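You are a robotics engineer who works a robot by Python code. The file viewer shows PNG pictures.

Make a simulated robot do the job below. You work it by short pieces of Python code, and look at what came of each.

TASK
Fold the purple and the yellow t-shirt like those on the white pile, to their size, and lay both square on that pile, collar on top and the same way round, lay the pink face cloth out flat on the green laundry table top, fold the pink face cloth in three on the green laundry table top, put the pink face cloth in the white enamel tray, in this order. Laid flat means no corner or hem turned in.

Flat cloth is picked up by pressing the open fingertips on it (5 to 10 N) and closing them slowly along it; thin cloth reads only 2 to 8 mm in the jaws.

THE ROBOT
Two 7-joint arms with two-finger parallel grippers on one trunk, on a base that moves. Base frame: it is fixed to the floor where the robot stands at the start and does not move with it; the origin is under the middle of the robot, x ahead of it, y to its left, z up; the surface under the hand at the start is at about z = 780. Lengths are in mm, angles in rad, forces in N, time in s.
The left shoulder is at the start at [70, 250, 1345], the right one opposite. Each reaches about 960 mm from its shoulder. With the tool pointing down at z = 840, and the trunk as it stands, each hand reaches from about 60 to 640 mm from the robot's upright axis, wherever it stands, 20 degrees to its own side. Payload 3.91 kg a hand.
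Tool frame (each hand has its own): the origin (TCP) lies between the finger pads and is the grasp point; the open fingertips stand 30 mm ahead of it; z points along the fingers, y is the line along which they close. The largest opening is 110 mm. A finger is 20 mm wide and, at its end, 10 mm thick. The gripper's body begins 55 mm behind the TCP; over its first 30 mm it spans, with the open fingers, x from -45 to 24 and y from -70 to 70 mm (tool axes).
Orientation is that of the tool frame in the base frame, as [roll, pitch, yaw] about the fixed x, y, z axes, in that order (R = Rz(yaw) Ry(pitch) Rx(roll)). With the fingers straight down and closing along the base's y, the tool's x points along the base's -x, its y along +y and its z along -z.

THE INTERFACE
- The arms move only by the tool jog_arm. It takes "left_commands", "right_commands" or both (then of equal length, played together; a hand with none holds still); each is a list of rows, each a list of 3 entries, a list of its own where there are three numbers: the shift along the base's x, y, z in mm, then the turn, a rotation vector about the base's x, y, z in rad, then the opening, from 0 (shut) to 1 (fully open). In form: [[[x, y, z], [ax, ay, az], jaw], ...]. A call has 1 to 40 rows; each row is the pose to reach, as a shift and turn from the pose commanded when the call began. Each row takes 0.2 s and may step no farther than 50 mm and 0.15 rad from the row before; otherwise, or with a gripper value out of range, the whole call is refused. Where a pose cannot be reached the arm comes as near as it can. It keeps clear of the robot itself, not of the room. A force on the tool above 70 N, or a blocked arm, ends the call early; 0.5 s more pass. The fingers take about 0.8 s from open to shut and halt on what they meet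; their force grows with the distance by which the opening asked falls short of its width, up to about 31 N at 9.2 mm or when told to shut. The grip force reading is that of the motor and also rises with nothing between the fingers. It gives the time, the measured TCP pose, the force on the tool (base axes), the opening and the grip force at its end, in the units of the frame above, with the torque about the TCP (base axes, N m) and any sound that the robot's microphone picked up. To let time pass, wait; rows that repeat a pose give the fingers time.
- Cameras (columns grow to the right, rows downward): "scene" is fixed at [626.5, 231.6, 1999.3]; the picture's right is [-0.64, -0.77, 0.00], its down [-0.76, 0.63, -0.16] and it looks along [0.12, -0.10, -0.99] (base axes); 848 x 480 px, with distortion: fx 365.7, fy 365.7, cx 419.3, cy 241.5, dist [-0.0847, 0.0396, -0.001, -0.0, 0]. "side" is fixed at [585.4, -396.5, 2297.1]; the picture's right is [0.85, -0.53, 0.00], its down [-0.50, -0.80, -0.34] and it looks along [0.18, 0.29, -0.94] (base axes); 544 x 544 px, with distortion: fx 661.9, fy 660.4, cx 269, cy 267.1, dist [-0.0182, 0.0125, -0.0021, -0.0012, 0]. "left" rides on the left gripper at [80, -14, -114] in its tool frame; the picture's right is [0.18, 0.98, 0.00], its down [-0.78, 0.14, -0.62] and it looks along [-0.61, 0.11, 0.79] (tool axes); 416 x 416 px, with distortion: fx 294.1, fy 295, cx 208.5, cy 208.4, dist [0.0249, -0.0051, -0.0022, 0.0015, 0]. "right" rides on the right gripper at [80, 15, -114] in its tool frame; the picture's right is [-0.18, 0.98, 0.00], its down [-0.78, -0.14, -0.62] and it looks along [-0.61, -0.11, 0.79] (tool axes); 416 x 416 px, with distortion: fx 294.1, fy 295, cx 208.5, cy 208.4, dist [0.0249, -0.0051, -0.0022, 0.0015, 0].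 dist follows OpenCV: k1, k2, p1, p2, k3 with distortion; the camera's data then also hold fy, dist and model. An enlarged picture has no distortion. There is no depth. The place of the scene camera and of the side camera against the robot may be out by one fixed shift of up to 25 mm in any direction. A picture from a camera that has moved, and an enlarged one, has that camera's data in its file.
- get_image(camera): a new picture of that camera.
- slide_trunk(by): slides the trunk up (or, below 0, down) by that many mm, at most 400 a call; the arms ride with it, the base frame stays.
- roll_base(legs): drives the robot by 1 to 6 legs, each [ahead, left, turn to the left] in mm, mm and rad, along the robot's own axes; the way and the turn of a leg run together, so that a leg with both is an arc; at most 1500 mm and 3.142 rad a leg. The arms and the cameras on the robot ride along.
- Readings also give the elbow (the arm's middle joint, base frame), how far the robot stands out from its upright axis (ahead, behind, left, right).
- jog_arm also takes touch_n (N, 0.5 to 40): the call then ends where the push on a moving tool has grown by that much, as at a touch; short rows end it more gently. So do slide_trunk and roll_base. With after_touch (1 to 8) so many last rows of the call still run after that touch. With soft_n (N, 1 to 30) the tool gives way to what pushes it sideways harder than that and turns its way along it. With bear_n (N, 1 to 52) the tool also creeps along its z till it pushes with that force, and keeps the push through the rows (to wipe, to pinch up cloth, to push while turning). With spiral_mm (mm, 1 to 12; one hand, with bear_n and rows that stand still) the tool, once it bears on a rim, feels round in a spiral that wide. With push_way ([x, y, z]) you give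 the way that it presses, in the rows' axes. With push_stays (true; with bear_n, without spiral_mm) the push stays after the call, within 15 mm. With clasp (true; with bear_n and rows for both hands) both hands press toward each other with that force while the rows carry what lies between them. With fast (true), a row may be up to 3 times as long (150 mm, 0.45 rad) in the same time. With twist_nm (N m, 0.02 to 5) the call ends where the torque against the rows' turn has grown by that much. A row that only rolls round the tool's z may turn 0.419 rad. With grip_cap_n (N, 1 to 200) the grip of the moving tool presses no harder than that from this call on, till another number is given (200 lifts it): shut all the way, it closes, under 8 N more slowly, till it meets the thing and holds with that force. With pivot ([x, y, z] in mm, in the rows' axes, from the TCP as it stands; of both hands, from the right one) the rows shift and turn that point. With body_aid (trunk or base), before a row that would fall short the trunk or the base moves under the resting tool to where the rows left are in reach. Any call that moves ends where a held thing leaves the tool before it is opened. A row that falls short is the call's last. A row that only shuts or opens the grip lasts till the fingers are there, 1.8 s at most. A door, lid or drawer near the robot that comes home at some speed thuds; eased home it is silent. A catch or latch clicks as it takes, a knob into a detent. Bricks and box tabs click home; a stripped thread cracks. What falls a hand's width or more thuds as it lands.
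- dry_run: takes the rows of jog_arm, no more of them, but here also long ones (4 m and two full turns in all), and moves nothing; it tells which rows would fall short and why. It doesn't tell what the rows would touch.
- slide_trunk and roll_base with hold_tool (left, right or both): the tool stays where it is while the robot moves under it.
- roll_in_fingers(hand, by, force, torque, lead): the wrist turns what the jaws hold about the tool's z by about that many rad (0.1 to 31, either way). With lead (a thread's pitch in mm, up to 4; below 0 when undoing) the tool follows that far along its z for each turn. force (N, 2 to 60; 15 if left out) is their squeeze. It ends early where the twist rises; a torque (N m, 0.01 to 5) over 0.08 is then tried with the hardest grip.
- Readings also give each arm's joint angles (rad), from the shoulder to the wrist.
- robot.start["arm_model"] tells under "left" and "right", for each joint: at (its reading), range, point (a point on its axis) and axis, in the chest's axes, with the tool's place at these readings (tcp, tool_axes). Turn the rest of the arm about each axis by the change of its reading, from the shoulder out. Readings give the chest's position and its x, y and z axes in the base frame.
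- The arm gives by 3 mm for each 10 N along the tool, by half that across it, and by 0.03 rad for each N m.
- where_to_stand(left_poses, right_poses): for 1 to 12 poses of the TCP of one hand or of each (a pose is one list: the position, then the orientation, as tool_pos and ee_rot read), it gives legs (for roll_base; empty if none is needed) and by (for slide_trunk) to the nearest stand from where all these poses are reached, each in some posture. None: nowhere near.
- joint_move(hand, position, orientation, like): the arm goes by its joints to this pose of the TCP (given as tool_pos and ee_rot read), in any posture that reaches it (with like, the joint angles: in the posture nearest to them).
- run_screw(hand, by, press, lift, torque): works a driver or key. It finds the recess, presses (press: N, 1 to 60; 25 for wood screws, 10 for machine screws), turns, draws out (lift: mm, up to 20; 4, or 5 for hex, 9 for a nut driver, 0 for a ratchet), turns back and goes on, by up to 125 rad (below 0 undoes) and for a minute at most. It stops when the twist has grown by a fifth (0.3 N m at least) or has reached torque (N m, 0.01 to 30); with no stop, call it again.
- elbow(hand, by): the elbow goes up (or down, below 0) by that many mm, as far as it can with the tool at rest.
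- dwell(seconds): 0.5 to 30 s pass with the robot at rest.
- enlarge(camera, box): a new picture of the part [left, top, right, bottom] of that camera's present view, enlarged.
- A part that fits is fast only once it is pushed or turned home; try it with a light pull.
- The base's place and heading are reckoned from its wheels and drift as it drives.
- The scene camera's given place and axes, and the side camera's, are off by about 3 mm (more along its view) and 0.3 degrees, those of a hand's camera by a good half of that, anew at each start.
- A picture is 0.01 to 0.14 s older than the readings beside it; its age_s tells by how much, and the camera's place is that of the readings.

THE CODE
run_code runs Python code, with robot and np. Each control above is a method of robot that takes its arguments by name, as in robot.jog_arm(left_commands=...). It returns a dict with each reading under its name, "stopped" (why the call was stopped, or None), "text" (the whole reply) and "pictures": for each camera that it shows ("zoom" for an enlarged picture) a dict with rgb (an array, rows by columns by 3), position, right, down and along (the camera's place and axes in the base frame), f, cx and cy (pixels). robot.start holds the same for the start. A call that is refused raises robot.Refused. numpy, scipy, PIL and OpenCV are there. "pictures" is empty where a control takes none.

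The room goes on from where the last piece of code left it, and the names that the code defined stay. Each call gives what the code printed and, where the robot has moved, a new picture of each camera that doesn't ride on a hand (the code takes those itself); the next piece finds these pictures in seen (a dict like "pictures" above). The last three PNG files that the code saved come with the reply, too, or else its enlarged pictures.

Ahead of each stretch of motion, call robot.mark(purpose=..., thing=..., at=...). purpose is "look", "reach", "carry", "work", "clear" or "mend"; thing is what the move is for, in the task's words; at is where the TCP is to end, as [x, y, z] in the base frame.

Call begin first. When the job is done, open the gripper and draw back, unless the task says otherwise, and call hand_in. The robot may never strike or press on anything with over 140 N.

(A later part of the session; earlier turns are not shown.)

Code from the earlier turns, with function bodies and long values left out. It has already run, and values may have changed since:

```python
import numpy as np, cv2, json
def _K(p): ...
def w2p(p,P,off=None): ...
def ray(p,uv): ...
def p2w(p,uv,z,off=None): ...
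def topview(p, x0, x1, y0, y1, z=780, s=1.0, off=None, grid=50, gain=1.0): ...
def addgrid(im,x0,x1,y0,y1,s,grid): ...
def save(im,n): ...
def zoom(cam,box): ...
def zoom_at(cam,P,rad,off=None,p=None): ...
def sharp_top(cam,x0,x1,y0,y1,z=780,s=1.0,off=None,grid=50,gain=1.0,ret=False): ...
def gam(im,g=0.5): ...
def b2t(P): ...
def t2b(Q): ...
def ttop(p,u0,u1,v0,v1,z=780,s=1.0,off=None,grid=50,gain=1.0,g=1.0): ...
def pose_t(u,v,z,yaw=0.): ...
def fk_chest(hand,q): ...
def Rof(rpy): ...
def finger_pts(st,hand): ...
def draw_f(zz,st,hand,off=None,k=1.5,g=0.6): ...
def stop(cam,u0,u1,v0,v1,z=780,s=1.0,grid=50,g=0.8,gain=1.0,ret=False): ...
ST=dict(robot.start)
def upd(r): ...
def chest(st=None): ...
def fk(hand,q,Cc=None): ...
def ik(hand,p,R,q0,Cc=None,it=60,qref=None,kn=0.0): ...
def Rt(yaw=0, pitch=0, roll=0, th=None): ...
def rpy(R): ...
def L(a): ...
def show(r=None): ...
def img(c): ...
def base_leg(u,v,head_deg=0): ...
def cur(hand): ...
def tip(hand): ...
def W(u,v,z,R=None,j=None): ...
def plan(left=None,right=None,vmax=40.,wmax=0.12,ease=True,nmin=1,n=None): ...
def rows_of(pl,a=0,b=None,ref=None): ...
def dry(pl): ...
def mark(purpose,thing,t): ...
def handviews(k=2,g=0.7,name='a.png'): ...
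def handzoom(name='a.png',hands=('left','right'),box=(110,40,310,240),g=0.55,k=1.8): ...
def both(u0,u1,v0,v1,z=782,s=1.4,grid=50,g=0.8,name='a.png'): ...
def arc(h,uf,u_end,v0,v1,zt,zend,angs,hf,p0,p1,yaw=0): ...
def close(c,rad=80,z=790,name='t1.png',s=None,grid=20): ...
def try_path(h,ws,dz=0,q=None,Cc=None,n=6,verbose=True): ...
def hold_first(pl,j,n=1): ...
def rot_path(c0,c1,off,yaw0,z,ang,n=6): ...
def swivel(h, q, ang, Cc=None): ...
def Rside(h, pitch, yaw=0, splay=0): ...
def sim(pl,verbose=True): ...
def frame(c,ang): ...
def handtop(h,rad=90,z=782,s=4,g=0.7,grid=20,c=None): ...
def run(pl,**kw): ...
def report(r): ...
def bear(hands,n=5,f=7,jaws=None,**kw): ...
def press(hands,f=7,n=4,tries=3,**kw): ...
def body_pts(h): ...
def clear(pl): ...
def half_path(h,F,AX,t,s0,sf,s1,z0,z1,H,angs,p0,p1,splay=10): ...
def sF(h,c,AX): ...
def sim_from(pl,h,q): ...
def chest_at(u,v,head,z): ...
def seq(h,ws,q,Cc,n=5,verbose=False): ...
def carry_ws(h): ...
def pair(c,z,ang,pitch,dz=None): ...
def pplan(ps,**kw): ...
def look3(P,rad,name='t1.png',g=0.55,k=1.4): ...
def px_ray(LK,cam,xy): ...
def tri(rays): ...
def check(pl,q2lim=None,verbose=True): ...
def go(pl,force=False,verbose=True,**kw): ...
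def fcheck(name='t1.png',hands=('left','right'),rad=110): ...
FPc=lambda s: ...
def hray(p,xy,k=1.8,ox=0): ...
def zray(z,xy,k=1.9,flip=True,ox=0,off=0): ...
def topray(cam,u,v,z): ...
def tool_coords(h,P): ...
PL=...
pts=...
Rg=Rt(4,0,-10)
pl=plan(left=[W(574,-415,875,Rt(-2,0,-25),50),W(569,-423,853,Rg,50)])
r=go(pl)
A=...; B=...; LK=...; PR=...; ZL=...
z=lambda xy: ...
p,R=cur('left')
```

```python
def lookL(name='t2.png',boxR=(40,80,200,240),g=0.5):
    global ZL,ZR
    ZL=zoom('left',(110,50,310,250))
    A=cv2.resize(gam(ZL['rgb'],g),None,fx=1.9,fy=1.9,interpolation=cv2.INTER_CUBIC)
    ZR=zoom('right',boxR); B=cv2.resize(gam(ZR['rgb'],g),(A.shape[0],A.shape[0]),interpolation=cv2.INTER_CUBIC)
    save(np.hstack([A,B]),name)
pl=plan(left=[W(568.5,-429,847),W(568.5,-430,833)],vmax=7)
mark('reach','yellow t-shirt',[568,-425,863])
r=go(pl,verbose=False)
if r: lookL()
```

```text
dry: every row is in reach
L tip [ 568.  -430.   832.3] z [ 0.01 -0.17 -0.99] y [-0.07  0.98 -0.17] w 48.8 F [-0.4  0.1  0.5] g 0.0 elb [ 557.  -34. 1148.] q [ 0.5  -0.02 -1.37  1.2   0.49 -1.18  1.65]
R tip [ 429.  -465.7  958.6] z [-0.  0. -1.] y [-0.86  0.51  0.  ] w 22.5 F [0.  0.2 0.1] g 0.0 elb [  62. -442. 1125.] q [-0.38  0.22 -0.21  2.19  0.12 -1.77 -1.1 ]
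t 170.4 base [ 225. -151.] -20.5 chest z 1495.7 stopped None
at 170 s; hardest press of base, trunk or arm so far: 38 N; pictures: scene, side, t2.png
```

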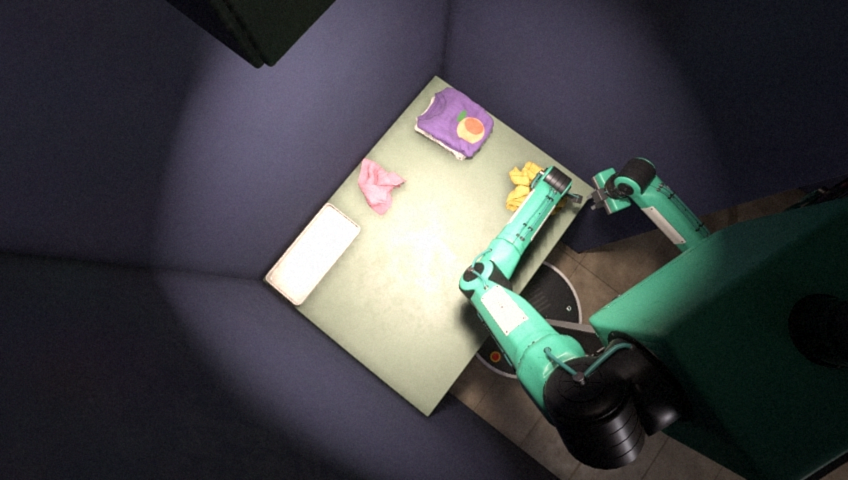

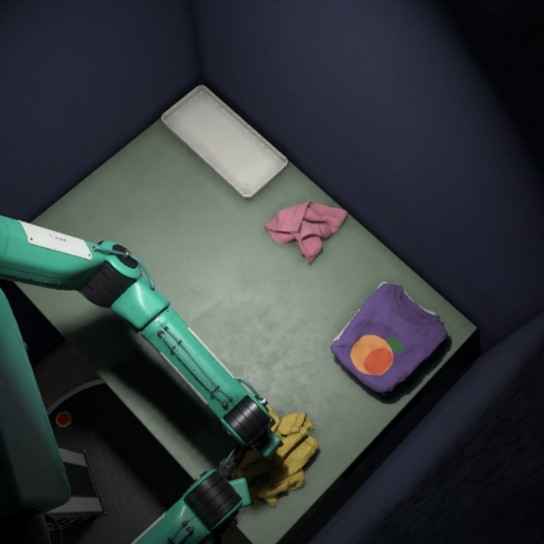

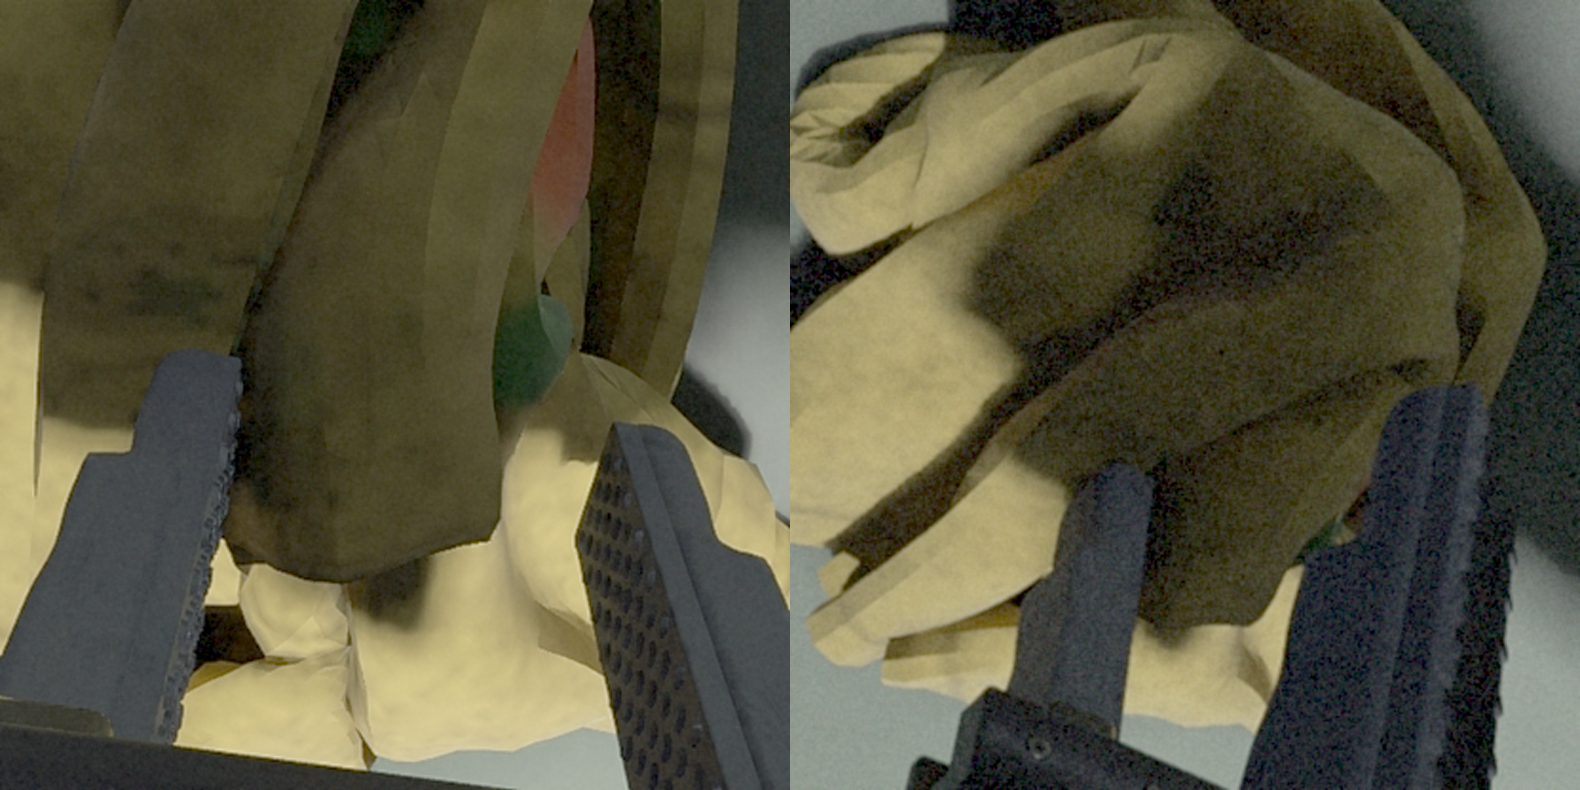

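```python
p,R=cur('left')
for xy in [(490,540),(340,580),(225,540)]:
    o,d=zray(ZL,xy,1.9,False); print(xy,[(b2t(o+d*(zz-o[2])/d[2]).round().tolist(),tool_coords('left',b2t(o+d*(zz-o[2])/d[2])).round().tolist()) for zz in (848,840,832)])
pl=plan(left=[W(568.5,-430,829,None,46),W(568,-425,828,None,34),W(568,-420,829,None,22)],n=5,ease=False)
mark('reach','yellow t-shirt',[568,-415,859])
r=go(pl,verbose=False)
if r: lookL()
```

```text
(490, 540) [([568.0, -413.0, 848.0], [-1.0, 14.0, 12.0]), ([573.0, -412.0, 840.0], [-6.0, 16.0, 20.0]), ([578.0, -412.0, 832.0], [-11.0, 17.0, 27.0])]
(340, 580) [([581.0, -431.0, 848.0], [-13.0, -4.0, 15.0]), ([587.0, -431.0, 840.0], [-19.0, -4.0, 23.0]), ([593.0, -431.0, 832.0], [-24.0, -3.0, 31.0])]
(225, 540) [([580.0, -447.0, 848.0], [-11.0, -20.0, 18.0]), ([586.0, -448.0, 840.0], [-17.0, -21.0, 26.0]), ([592.0, -450.0, 832.0], [-22.0, -21.0, 34.0])]
 dry: every row is in reach
L tip [ 568.8 -420.   829.5] z [ 0.01 -0.17 -0.99] y [-0.07  0.98 -0.17] w 22.1 F [-0.4 -0.4  0.1] g 0.1 elb [ 558.  -24. 1146.] q [ 0.5   0.   -1.37  1.22  0.48 -1.18  1.65]
R tip [ 429.  -465.6  958.6] z [-0.  0. -1.] y [-0.86  0.51  0.  ] w 22.5 F [0.  0.  0.1] g 0.2 elb [  62. -442. 1125.] q [-0.38  0.22 -0.21  2.19  0.12 -1.77 -1.1 ]
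t 171.7 base [ 225. -151.] -20.5 chest z 1495.7 stopped None
at 172 s; hardest press of base, trunk or arm so far: 38 N; pictures: scene, side, t2.png
```

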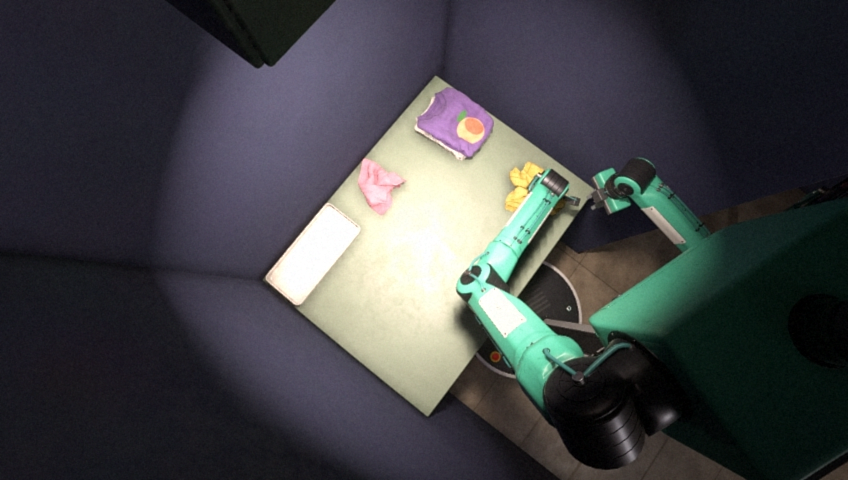

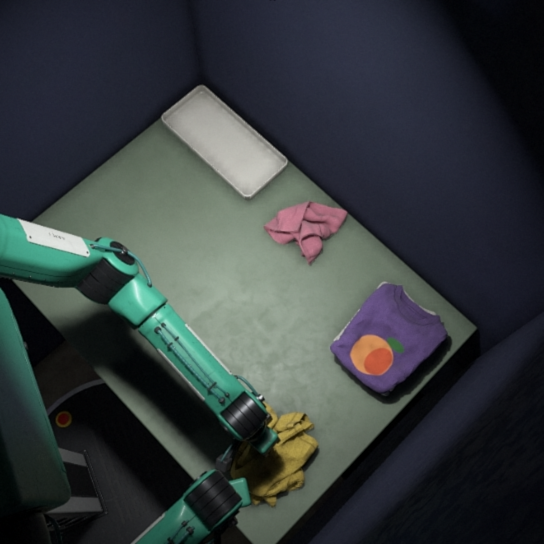

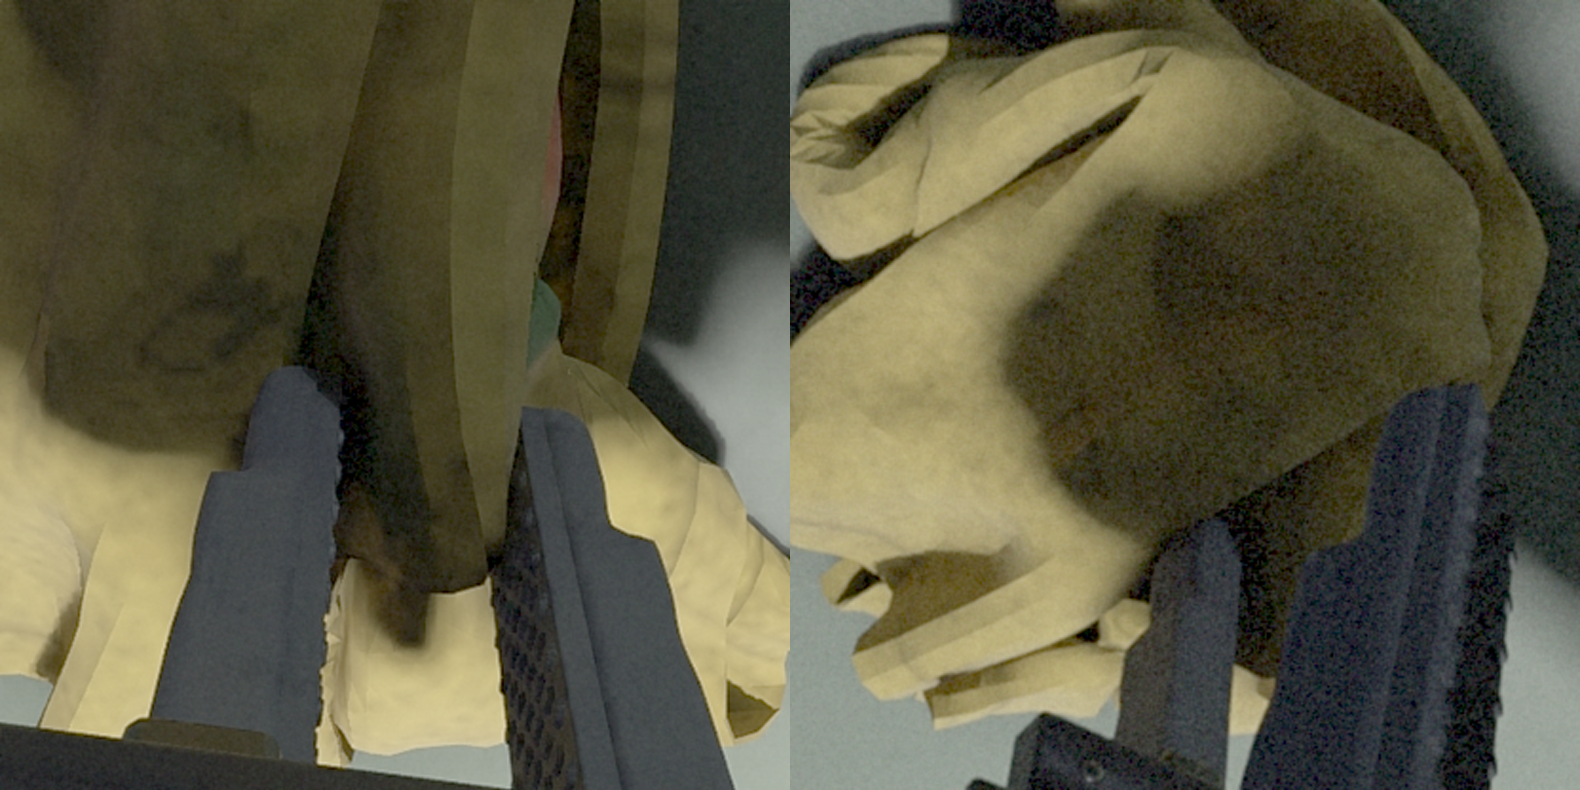

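```python
pl=plan(left=[W(568.5,-420,829,None,12),W(568.5,-420,829,None,0),W(568.5,-420,829,None,0),W(568.5,-420,829,None,0)],n=4,ease=False)
r=run(pl); print(ST['left_width'],ST['left_finger_force'])
mark('carry','yellow t-shirt',[568,-390,930])
pl=plan(left=[W(568.5,-412,860),W(572,-390,910)],vmax=25)
r=go(pl,verbose=False)
if r: 
    lookL(boxR=(20,80,260,320)); both(400,800,-640,-260,800,2,50,0.7,'t1.png')
```

```text
7.6 7.9
 dry: every row is in reach
L tip [ 573.1 -390.8  910.3] z [ 0.01 -0.17 -0.99] y [-0.07  0.98 -0.17] w 7.6 F [-0.3 -0.  -0.3] g 7.7 elb [ 584.   17. 1153.] q [ 0.53  0.13 -1.34  1.54  0.51 -1.38  1.72]
R tip [ 429.  -465.5  958.7] z [-0.  0. -1.] y [-0.86  0.51  0.  ] w 22.5 F [0.  0.2 0.1] g 0.1 elb [  62. -442. 1125.] q [-0.38  0.22 -0.21  2.19  0.12 -1.77 -1.1 ]
t 180.4 base [ 225. -151.] -20.5 chest z 1495.4 stopped None
at 181 s; hardest press of base, trunk or arm so far: 38 N; pictures: scene, side, t2.png, t1.png
```

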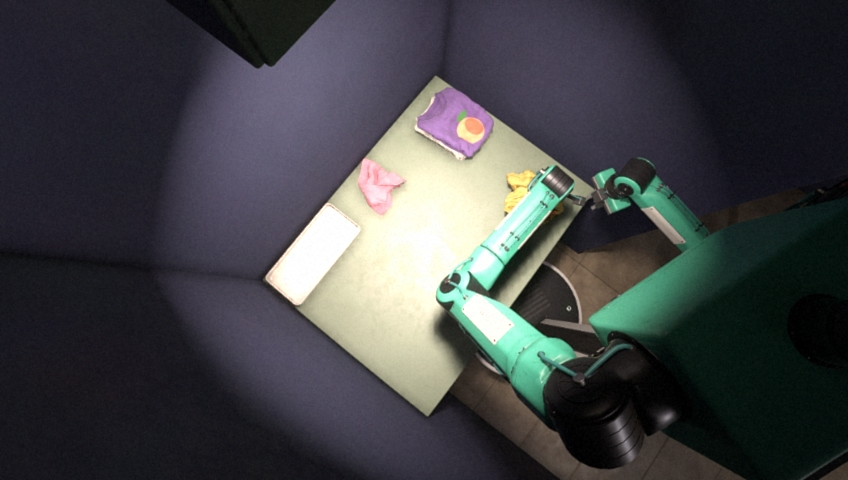

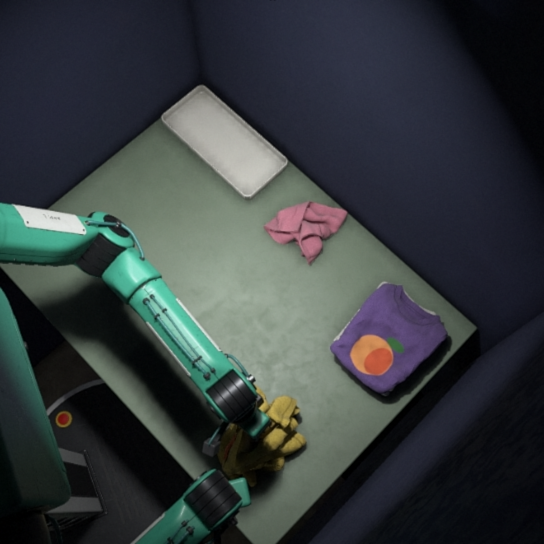

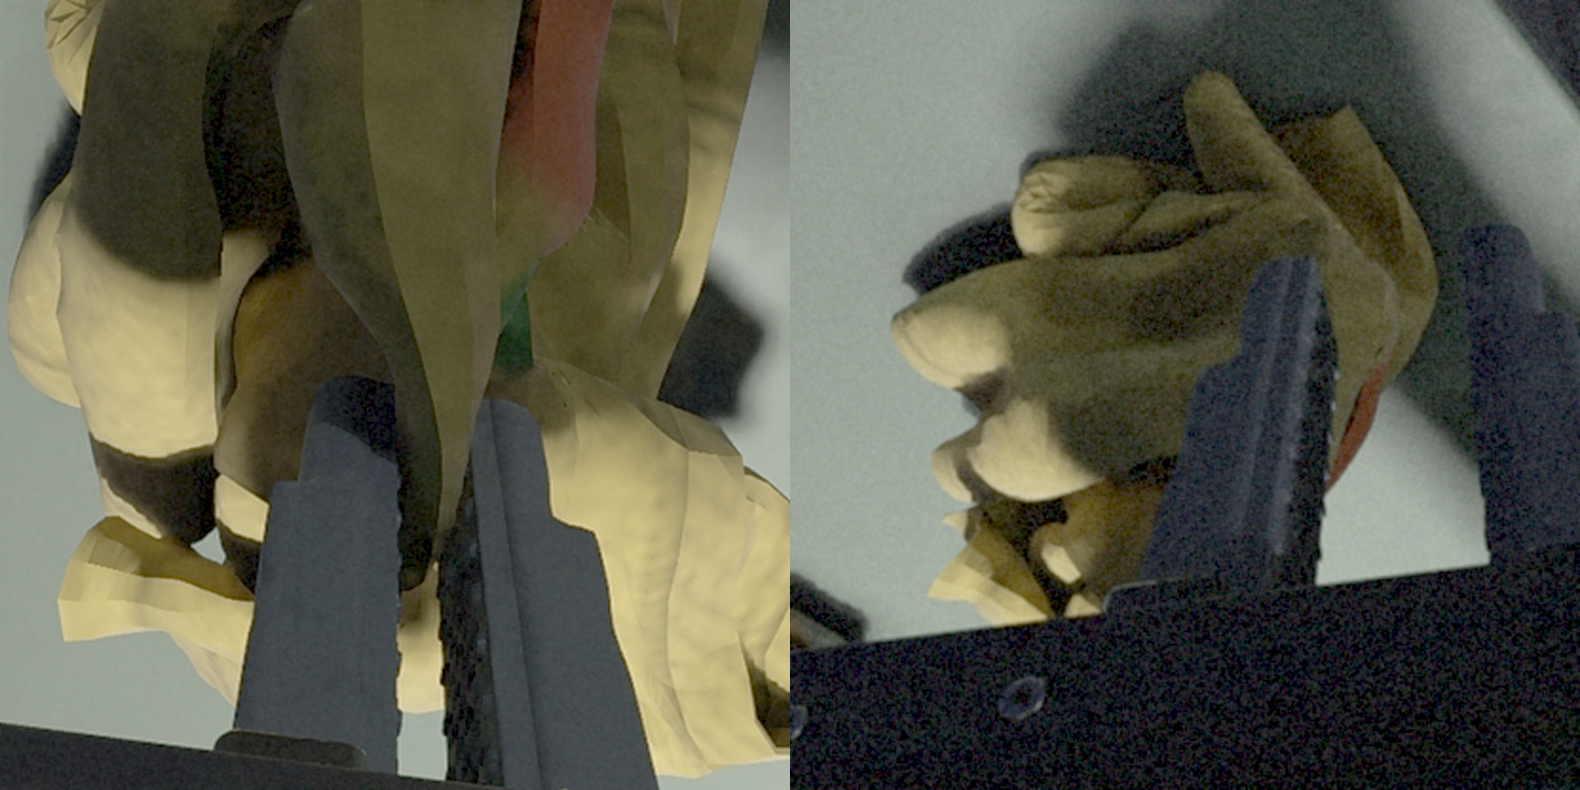

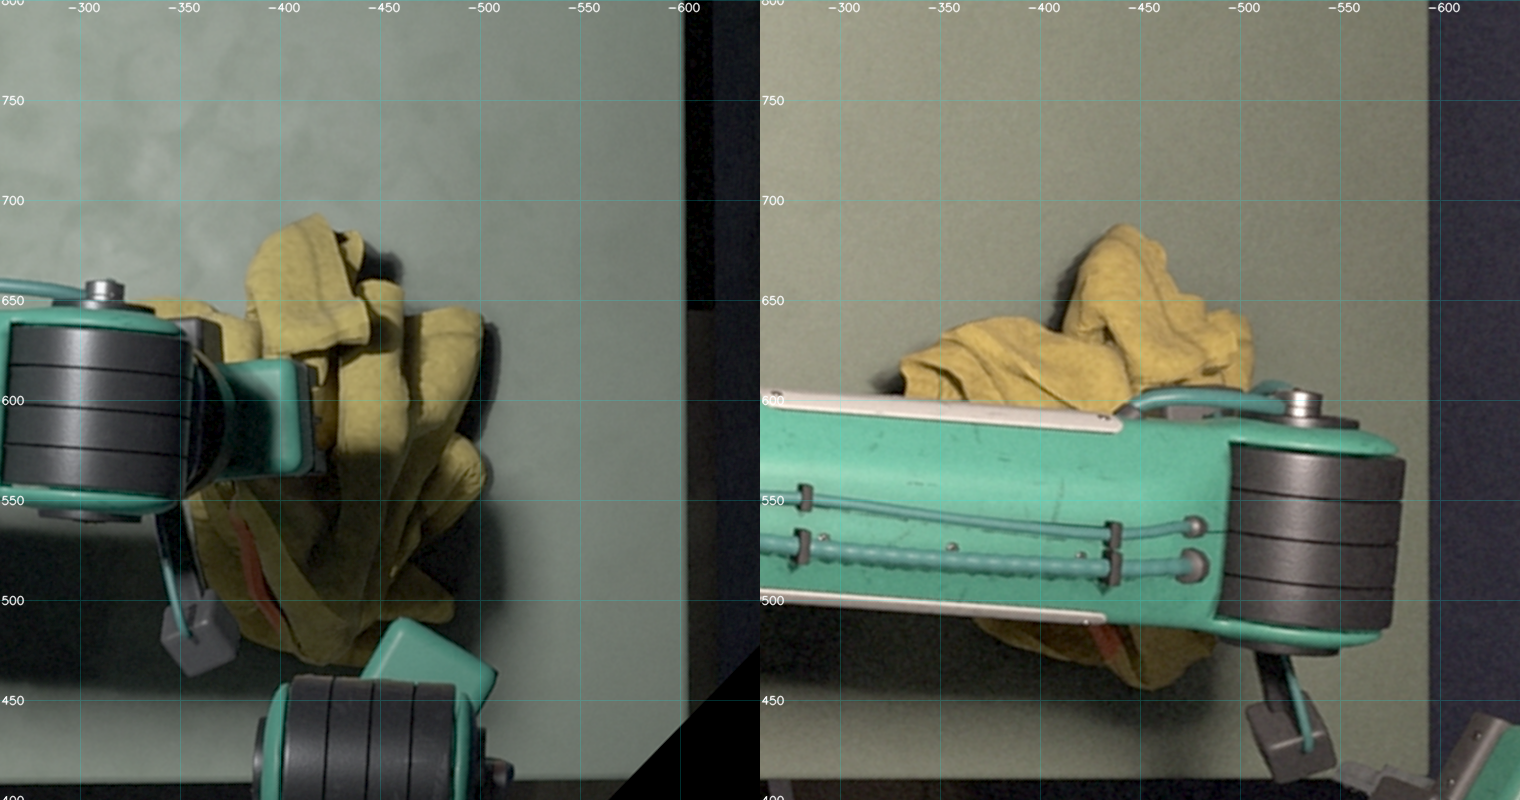

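```python
print(ST['trunk travel left (down, up)'])
pl=plan(left=[W(590,-370,1020,Rt(0,8,-10)),W(640,-345,1200,Rt(-10,25,-8)),W(680,-330,1330,Rt(-20,40,-5))],vmax=40)
mark('carry','yellow t-shirt',[720,-140,1350])
r=go(pl)
if r:
    r=upd(robot.roll_base(legs=[base_leg(215,-125,0)])); report(r); show()
    P=tip('left')
    LK=look3(np.array([P[0],P[1],1000.]),260,'t1.png')
    handviews(1.9,0.6,'t2.png')
```

```text
[-931.0, 9.0]
 sim left n 14 err [0.21 0.  ] elbow v 10.0 30.0 z 1156.0 wrist u< 564.0 v -349.0 -262.0 q2min 0.14 q4min 1.57 |q6| 1.41 1.99 qend [ 1.21  0.27 -1.26  2.26  0.66 -1.99  1.57]
  body left zmin 993.0 u< 691.0 v -444.0 -197.0 []
 dry: every row is in reach
L tip [ 679.8 -329.7 1329.3] z [ 0.57 -0.3  -0.77] y [ 0.39  0.92 -0.06] w 7.6 F [-0.4  0.1 -0.2] g 7.4 elb [ 779.   27. 1456.] q [ 1.46  0.32 -1.47  2.26  0.83 -1.82  1.78]
R tip [ 429.2 -465.2  958.6] z [-0.  0. -1.] y [-0.86  0.51  0.  ] w 22.5 F [-0.1  0.2  0.1] g 0.0 elb [  61. -441. 1126.] q [-0.38  0.22 -0.21  2.19  0.12 -1.77 -1.1 ]
t 184.0 base [ 225. -151.] -20.5 chest z 1496.8 stopped None
L tip [ 703.9 -132.2 1329.2] z [ 0.64 -0.08 -0.76] y [ 0.05  1.   -0.07] w 7.6 F [-0.5  0.  -0.2] g 7.1 elb [ 669.  237. 1456.] q [ 1.46  0.32 -1.47  2.27  0.82 -1.81  1.78]
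R tip [ 517.9 -348.5  958.9] z [-0.  0. -1.] y [-0.99  0.17  0.  ] w 22.5 F [-0.1  0.1  0.2] g 0.1 elb [ 166. -458. 1126.] q [-0.38  0.22 -0.21  2.19  0.12 -1.77 -1.1 ]
t 186.2 base [ 221. -123.] 0.3 chest z 1496.6 stopped None
at 187 s; hardest press of base, trunk or arm so far: 38 N; pictures: scene, side, t1.png, t2.png
```

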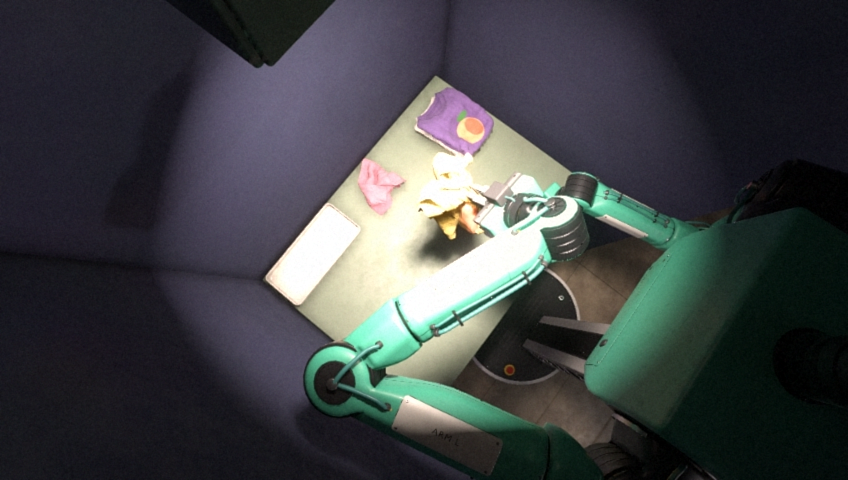

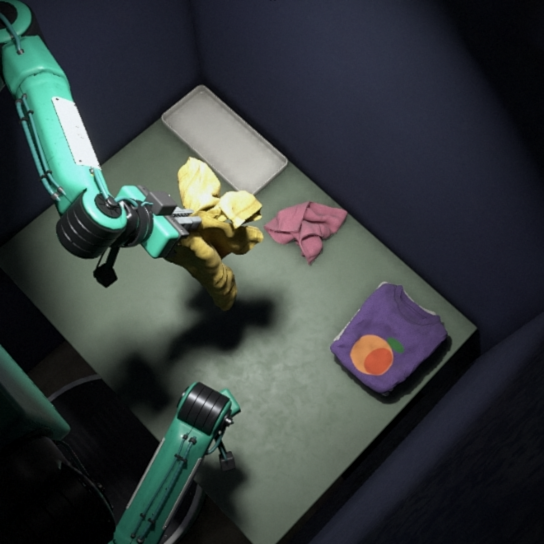

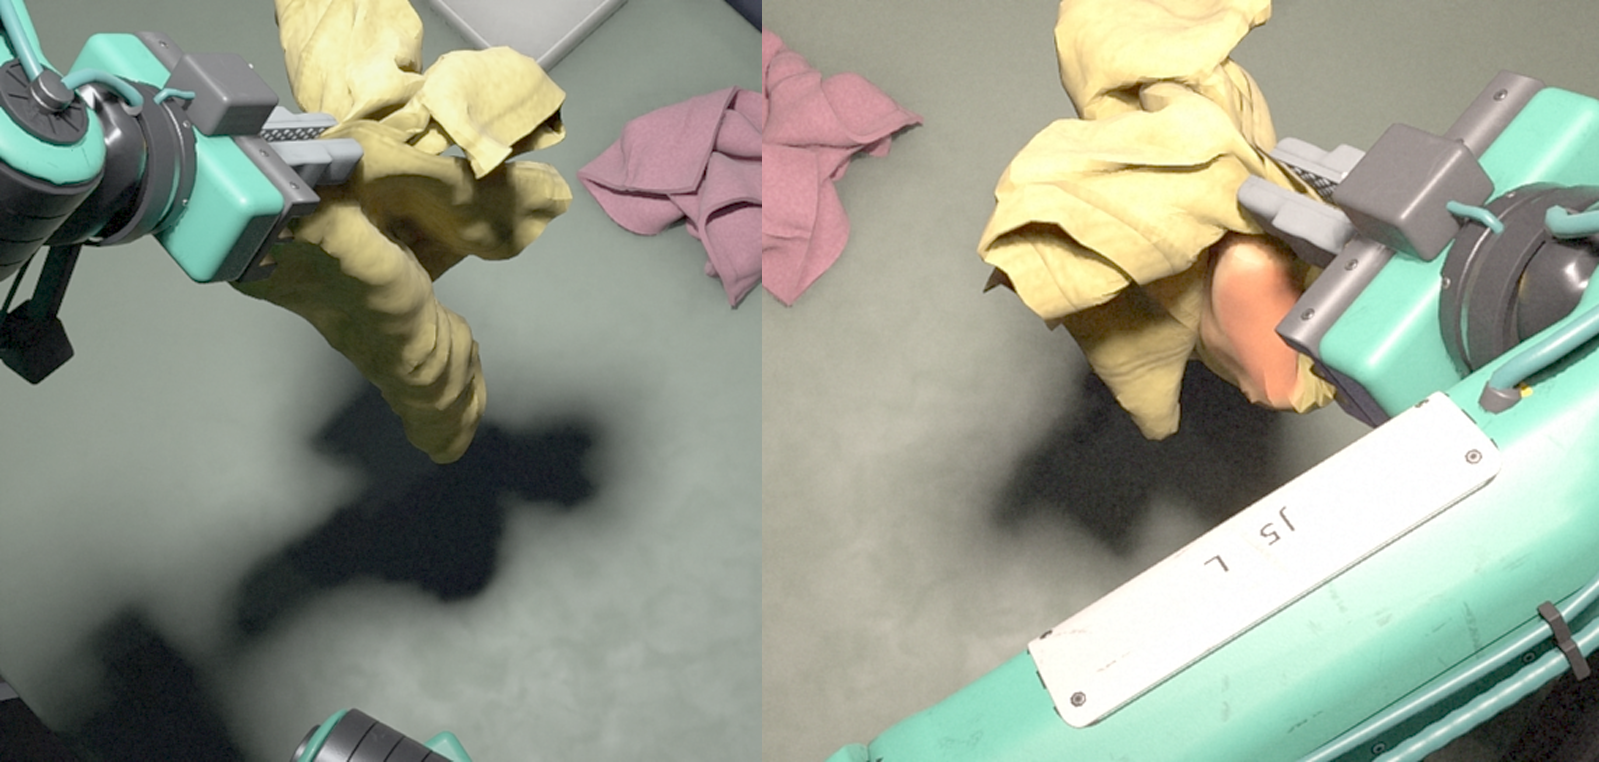

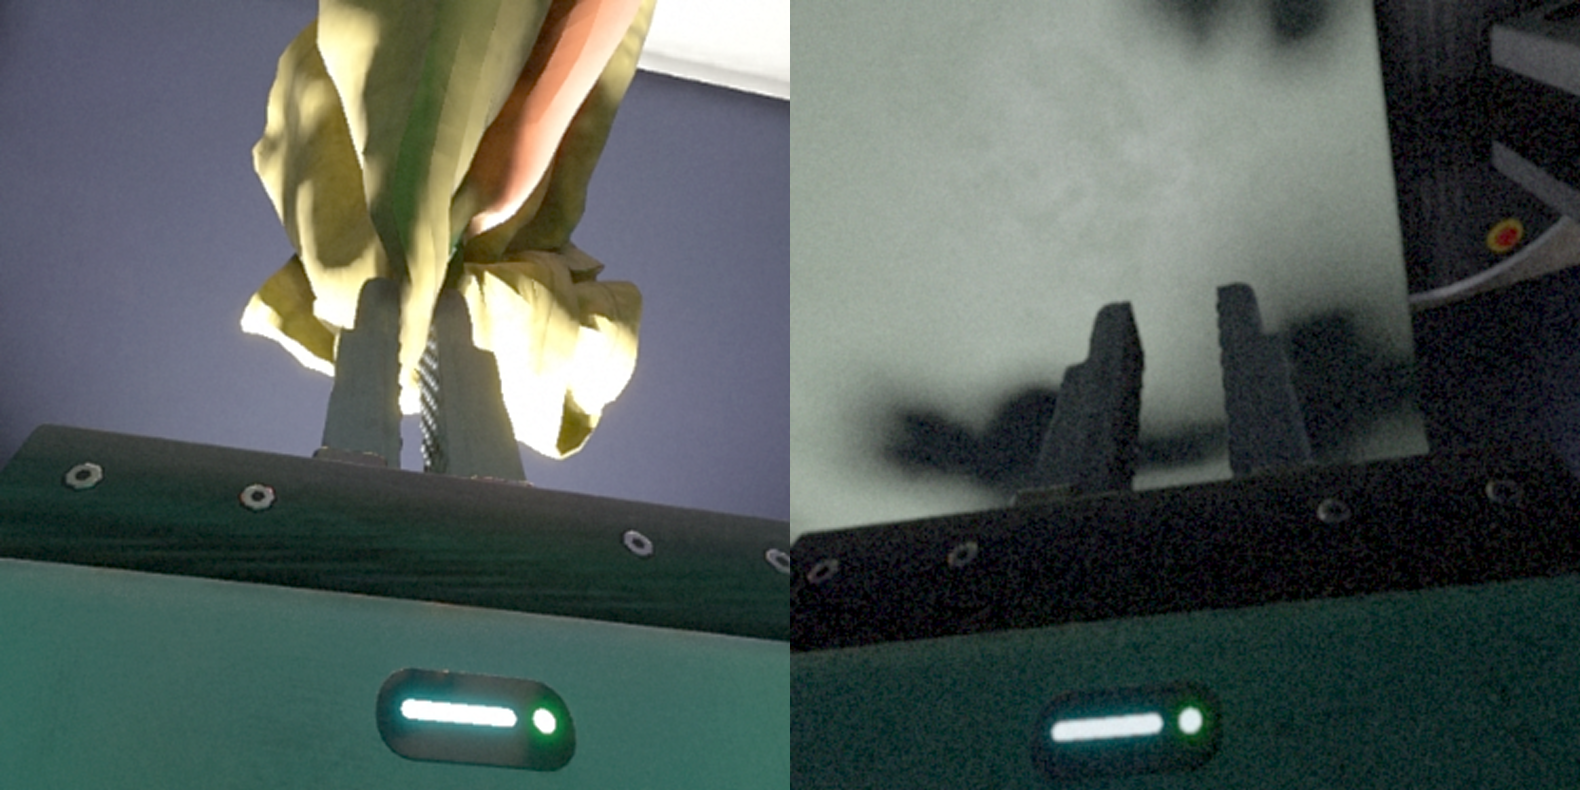

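```python
P=tip('left')
LK=look3(P+np.array([30,0,-40.]),130,'t1.png',g=1.1)
ZL=zoom('left',(130,70,290,230)); A=cv2.resize(gam(ZL['rgb'],1.0),None,fx=1.9,fy=1.9,interpolation=cv2.INTER_CUBIC)
Z2=zoom('left',(90,0,360,270)); B=cv2.resize(gam(Z2['rgb'],1.0),None,fx=1.9,fy=1.9,interpolation=cv2.INTER_CUBIC)
save(np.hstack([A,B]),'t2.png')
```

```text
at 190 s; hardest press of base, trunk or arm so far: 38 N; pictures: t1.png, t2.png
```

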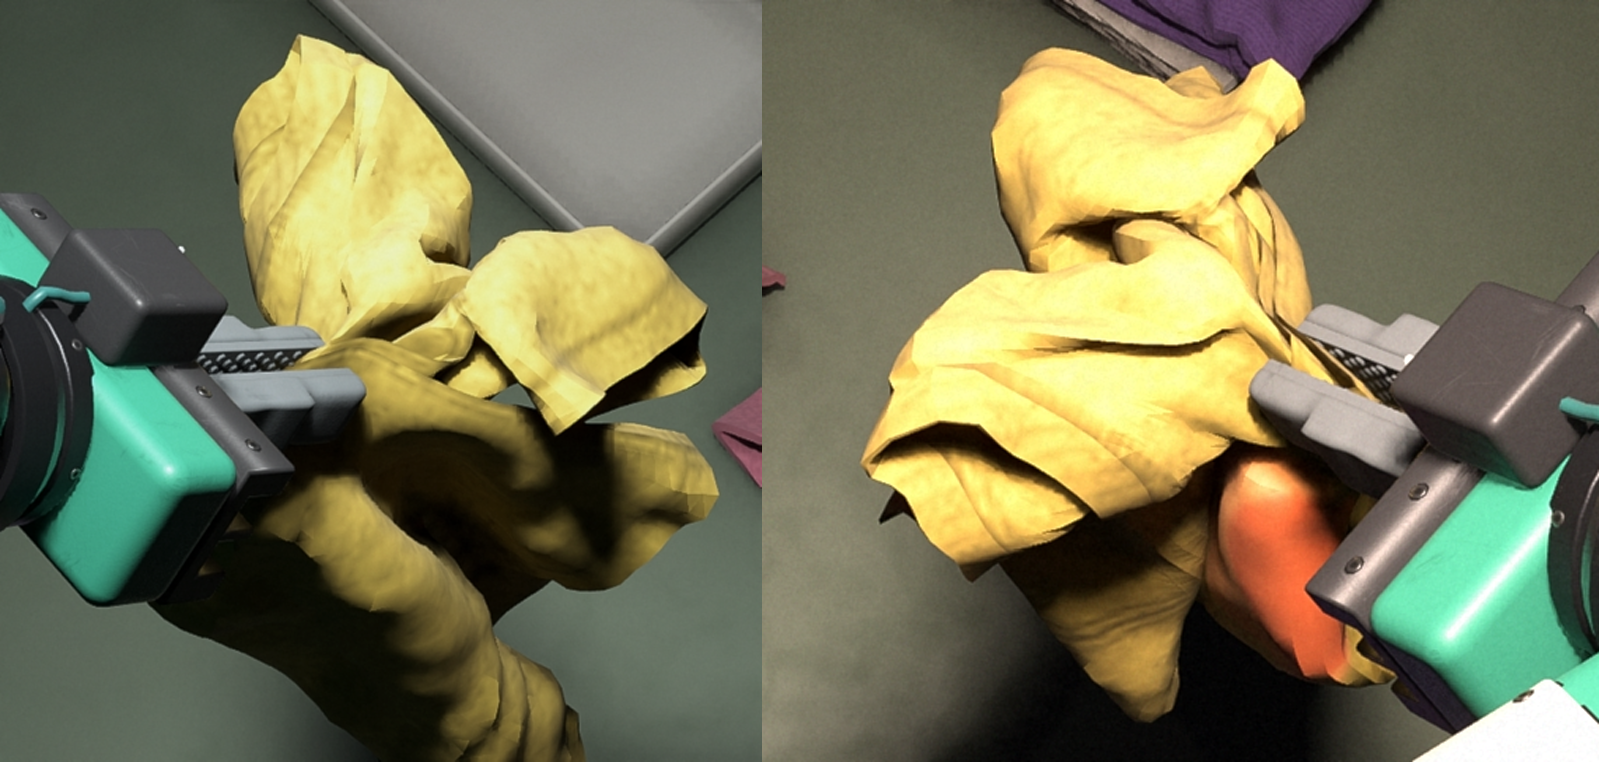

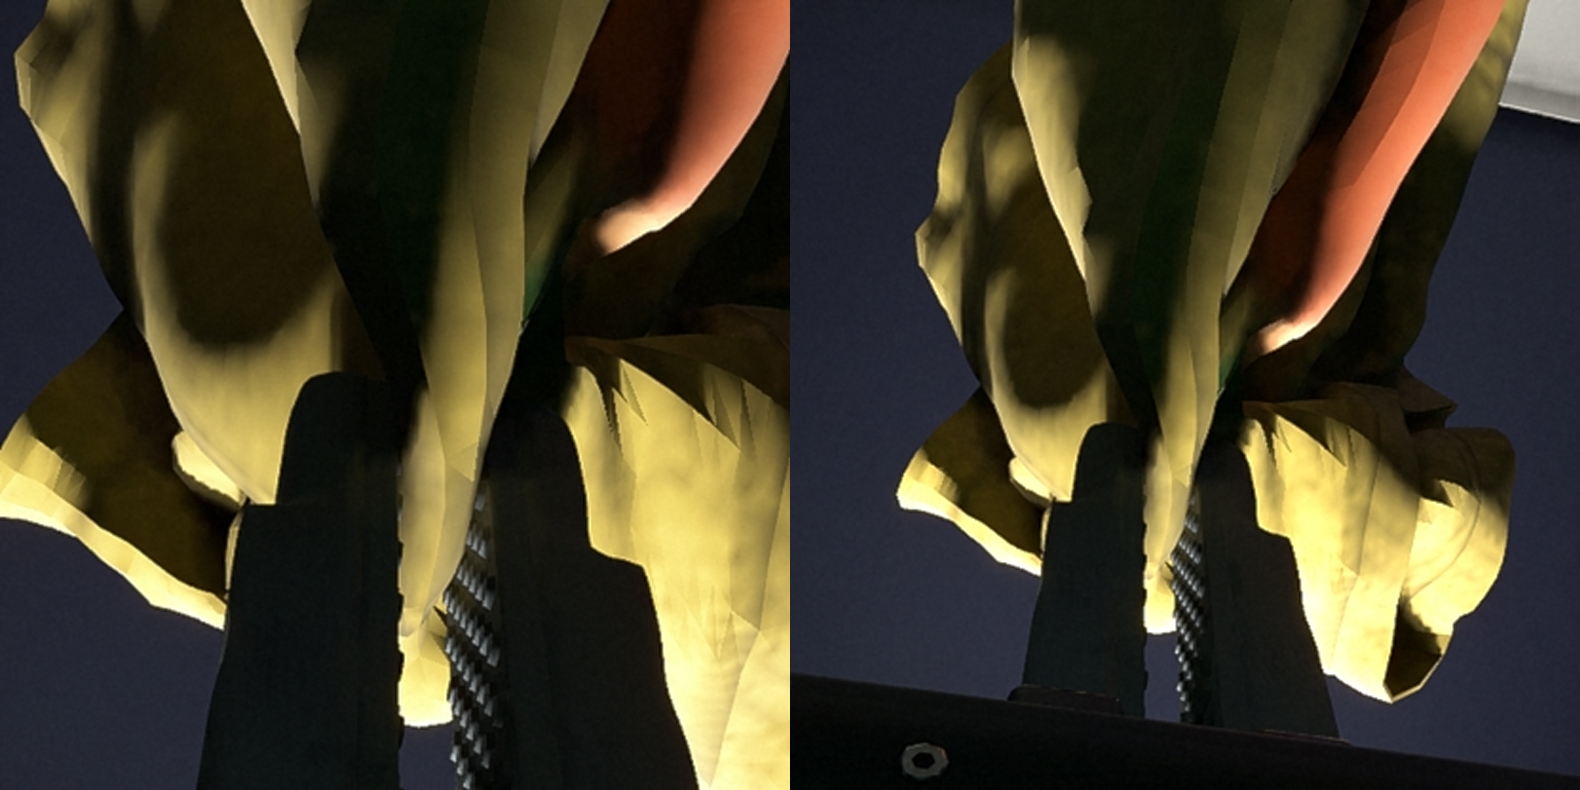

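```python
for k,(a,b) in {'collar':((303,37),(865,465)),'sleeve c':((555,433),(1275,60)),'sleeve far':((705,305),(1030,55)),'lobe3':((715,495),(1200,70)),'finger':((365,385),(1310,308))}.items():
    print(k,tri([px_ray(LK,'side',a),px_ray(LK,'scene',b)]))
LK=look3(P+np.array([10,0,-130.]),190,'t1.png',g=0.7)
```

```text
collar (array([ 778.8,  -52.1, 1336.2]), np.float64(1.4))
sleeve c (array([ 754.4, -197.4, 1332.7]), np.float64(7.4))
sleeve far (array([ 822.2, -180.3, 1282.1]), np.float64(0.0))
lobe3 (array([ 789.1, -218. , 1250.6]), np.float64(0.4))
finger (array([ 715.8, -150.3, 1339.6]), np.float64(0.6))
at 190 s; hardest press of base, trunk or arm so far: 38 N; pictures: t1.png
```

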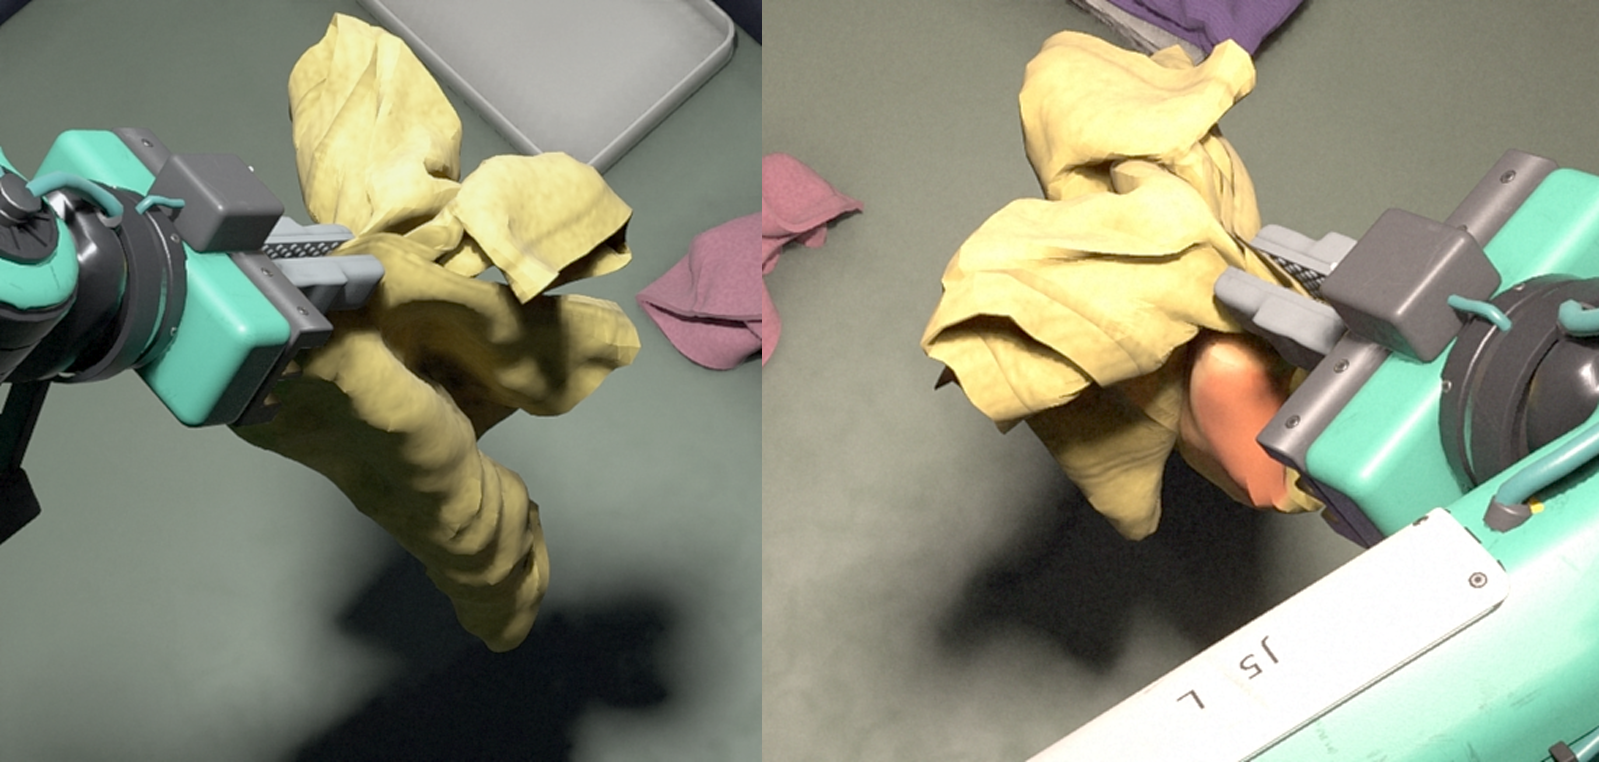

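```python
print(tri([px_ray(LK,'side',(500,650)),px_ray(LK,'scene',(1140,538))]))
pl=plan(right=[W(560,-350,1020,Rt(65,25),36),W(620,-330,1110,Rt(50,65),44)])
mark('reach','yellow t-shirt',[605,-345,1120])
r=go(pl)
if r:
    PR=img('right'); 
    A=cv2.resize(gam(PR['rgb'],0.7),None,fx=3,fy=3,interpolation=cv2.INTER_CUBIC)[::-1,::-1]
    save(A,'t1.png')
```

```text
(array([ 715.4, -156.2,  785. ]), np.float64(13.6))
 sim right n 14 err [0. 0.] elbow v -456.0 -342.0 z 1121.0 wrist u< 518.0 v -484.0 -355.0 q2min -0.11 q4min 2.2 |q6| 1.43 1.76 qend [-0.39 -0.11  0.42  2.25  1.13 -1.43 -1.19]
  body right zmin 1047.0 u< 636.0 v -557.0 -294.0 []
 dry: every row is in reach
L tip [ 704.8 -132.7 1329. ] z [ 0.64 -0.08 -0.76] y [ 0.05  1.   -0.07] w 7.6 F [-0.4 -0.1 -0.2] g 7.1 elb [ 669.  237. 1456.] q [ 1.46  0.33 -1.47  2.27  0.82 -1.81  1.77]
R tip [ 620.6 -331.1 1110.1] z [ 0.58  0.69 -0.42] y [-0.77  0.64  0.  ] w 44.6 F [0.1 0.1 0.8] g 0.1 elb [ 157. -342. 1122.] q [-0.39 -0.11  0.42  2.25  1.13 -1.43 -1.19]
t 193.4 base [ 221. -123.] 0.3 chest z 1496.8 stopped None
at 193 s; hardest press of base, trunk or arm so far: 38 N; pictures: scene, side, t1.png
```

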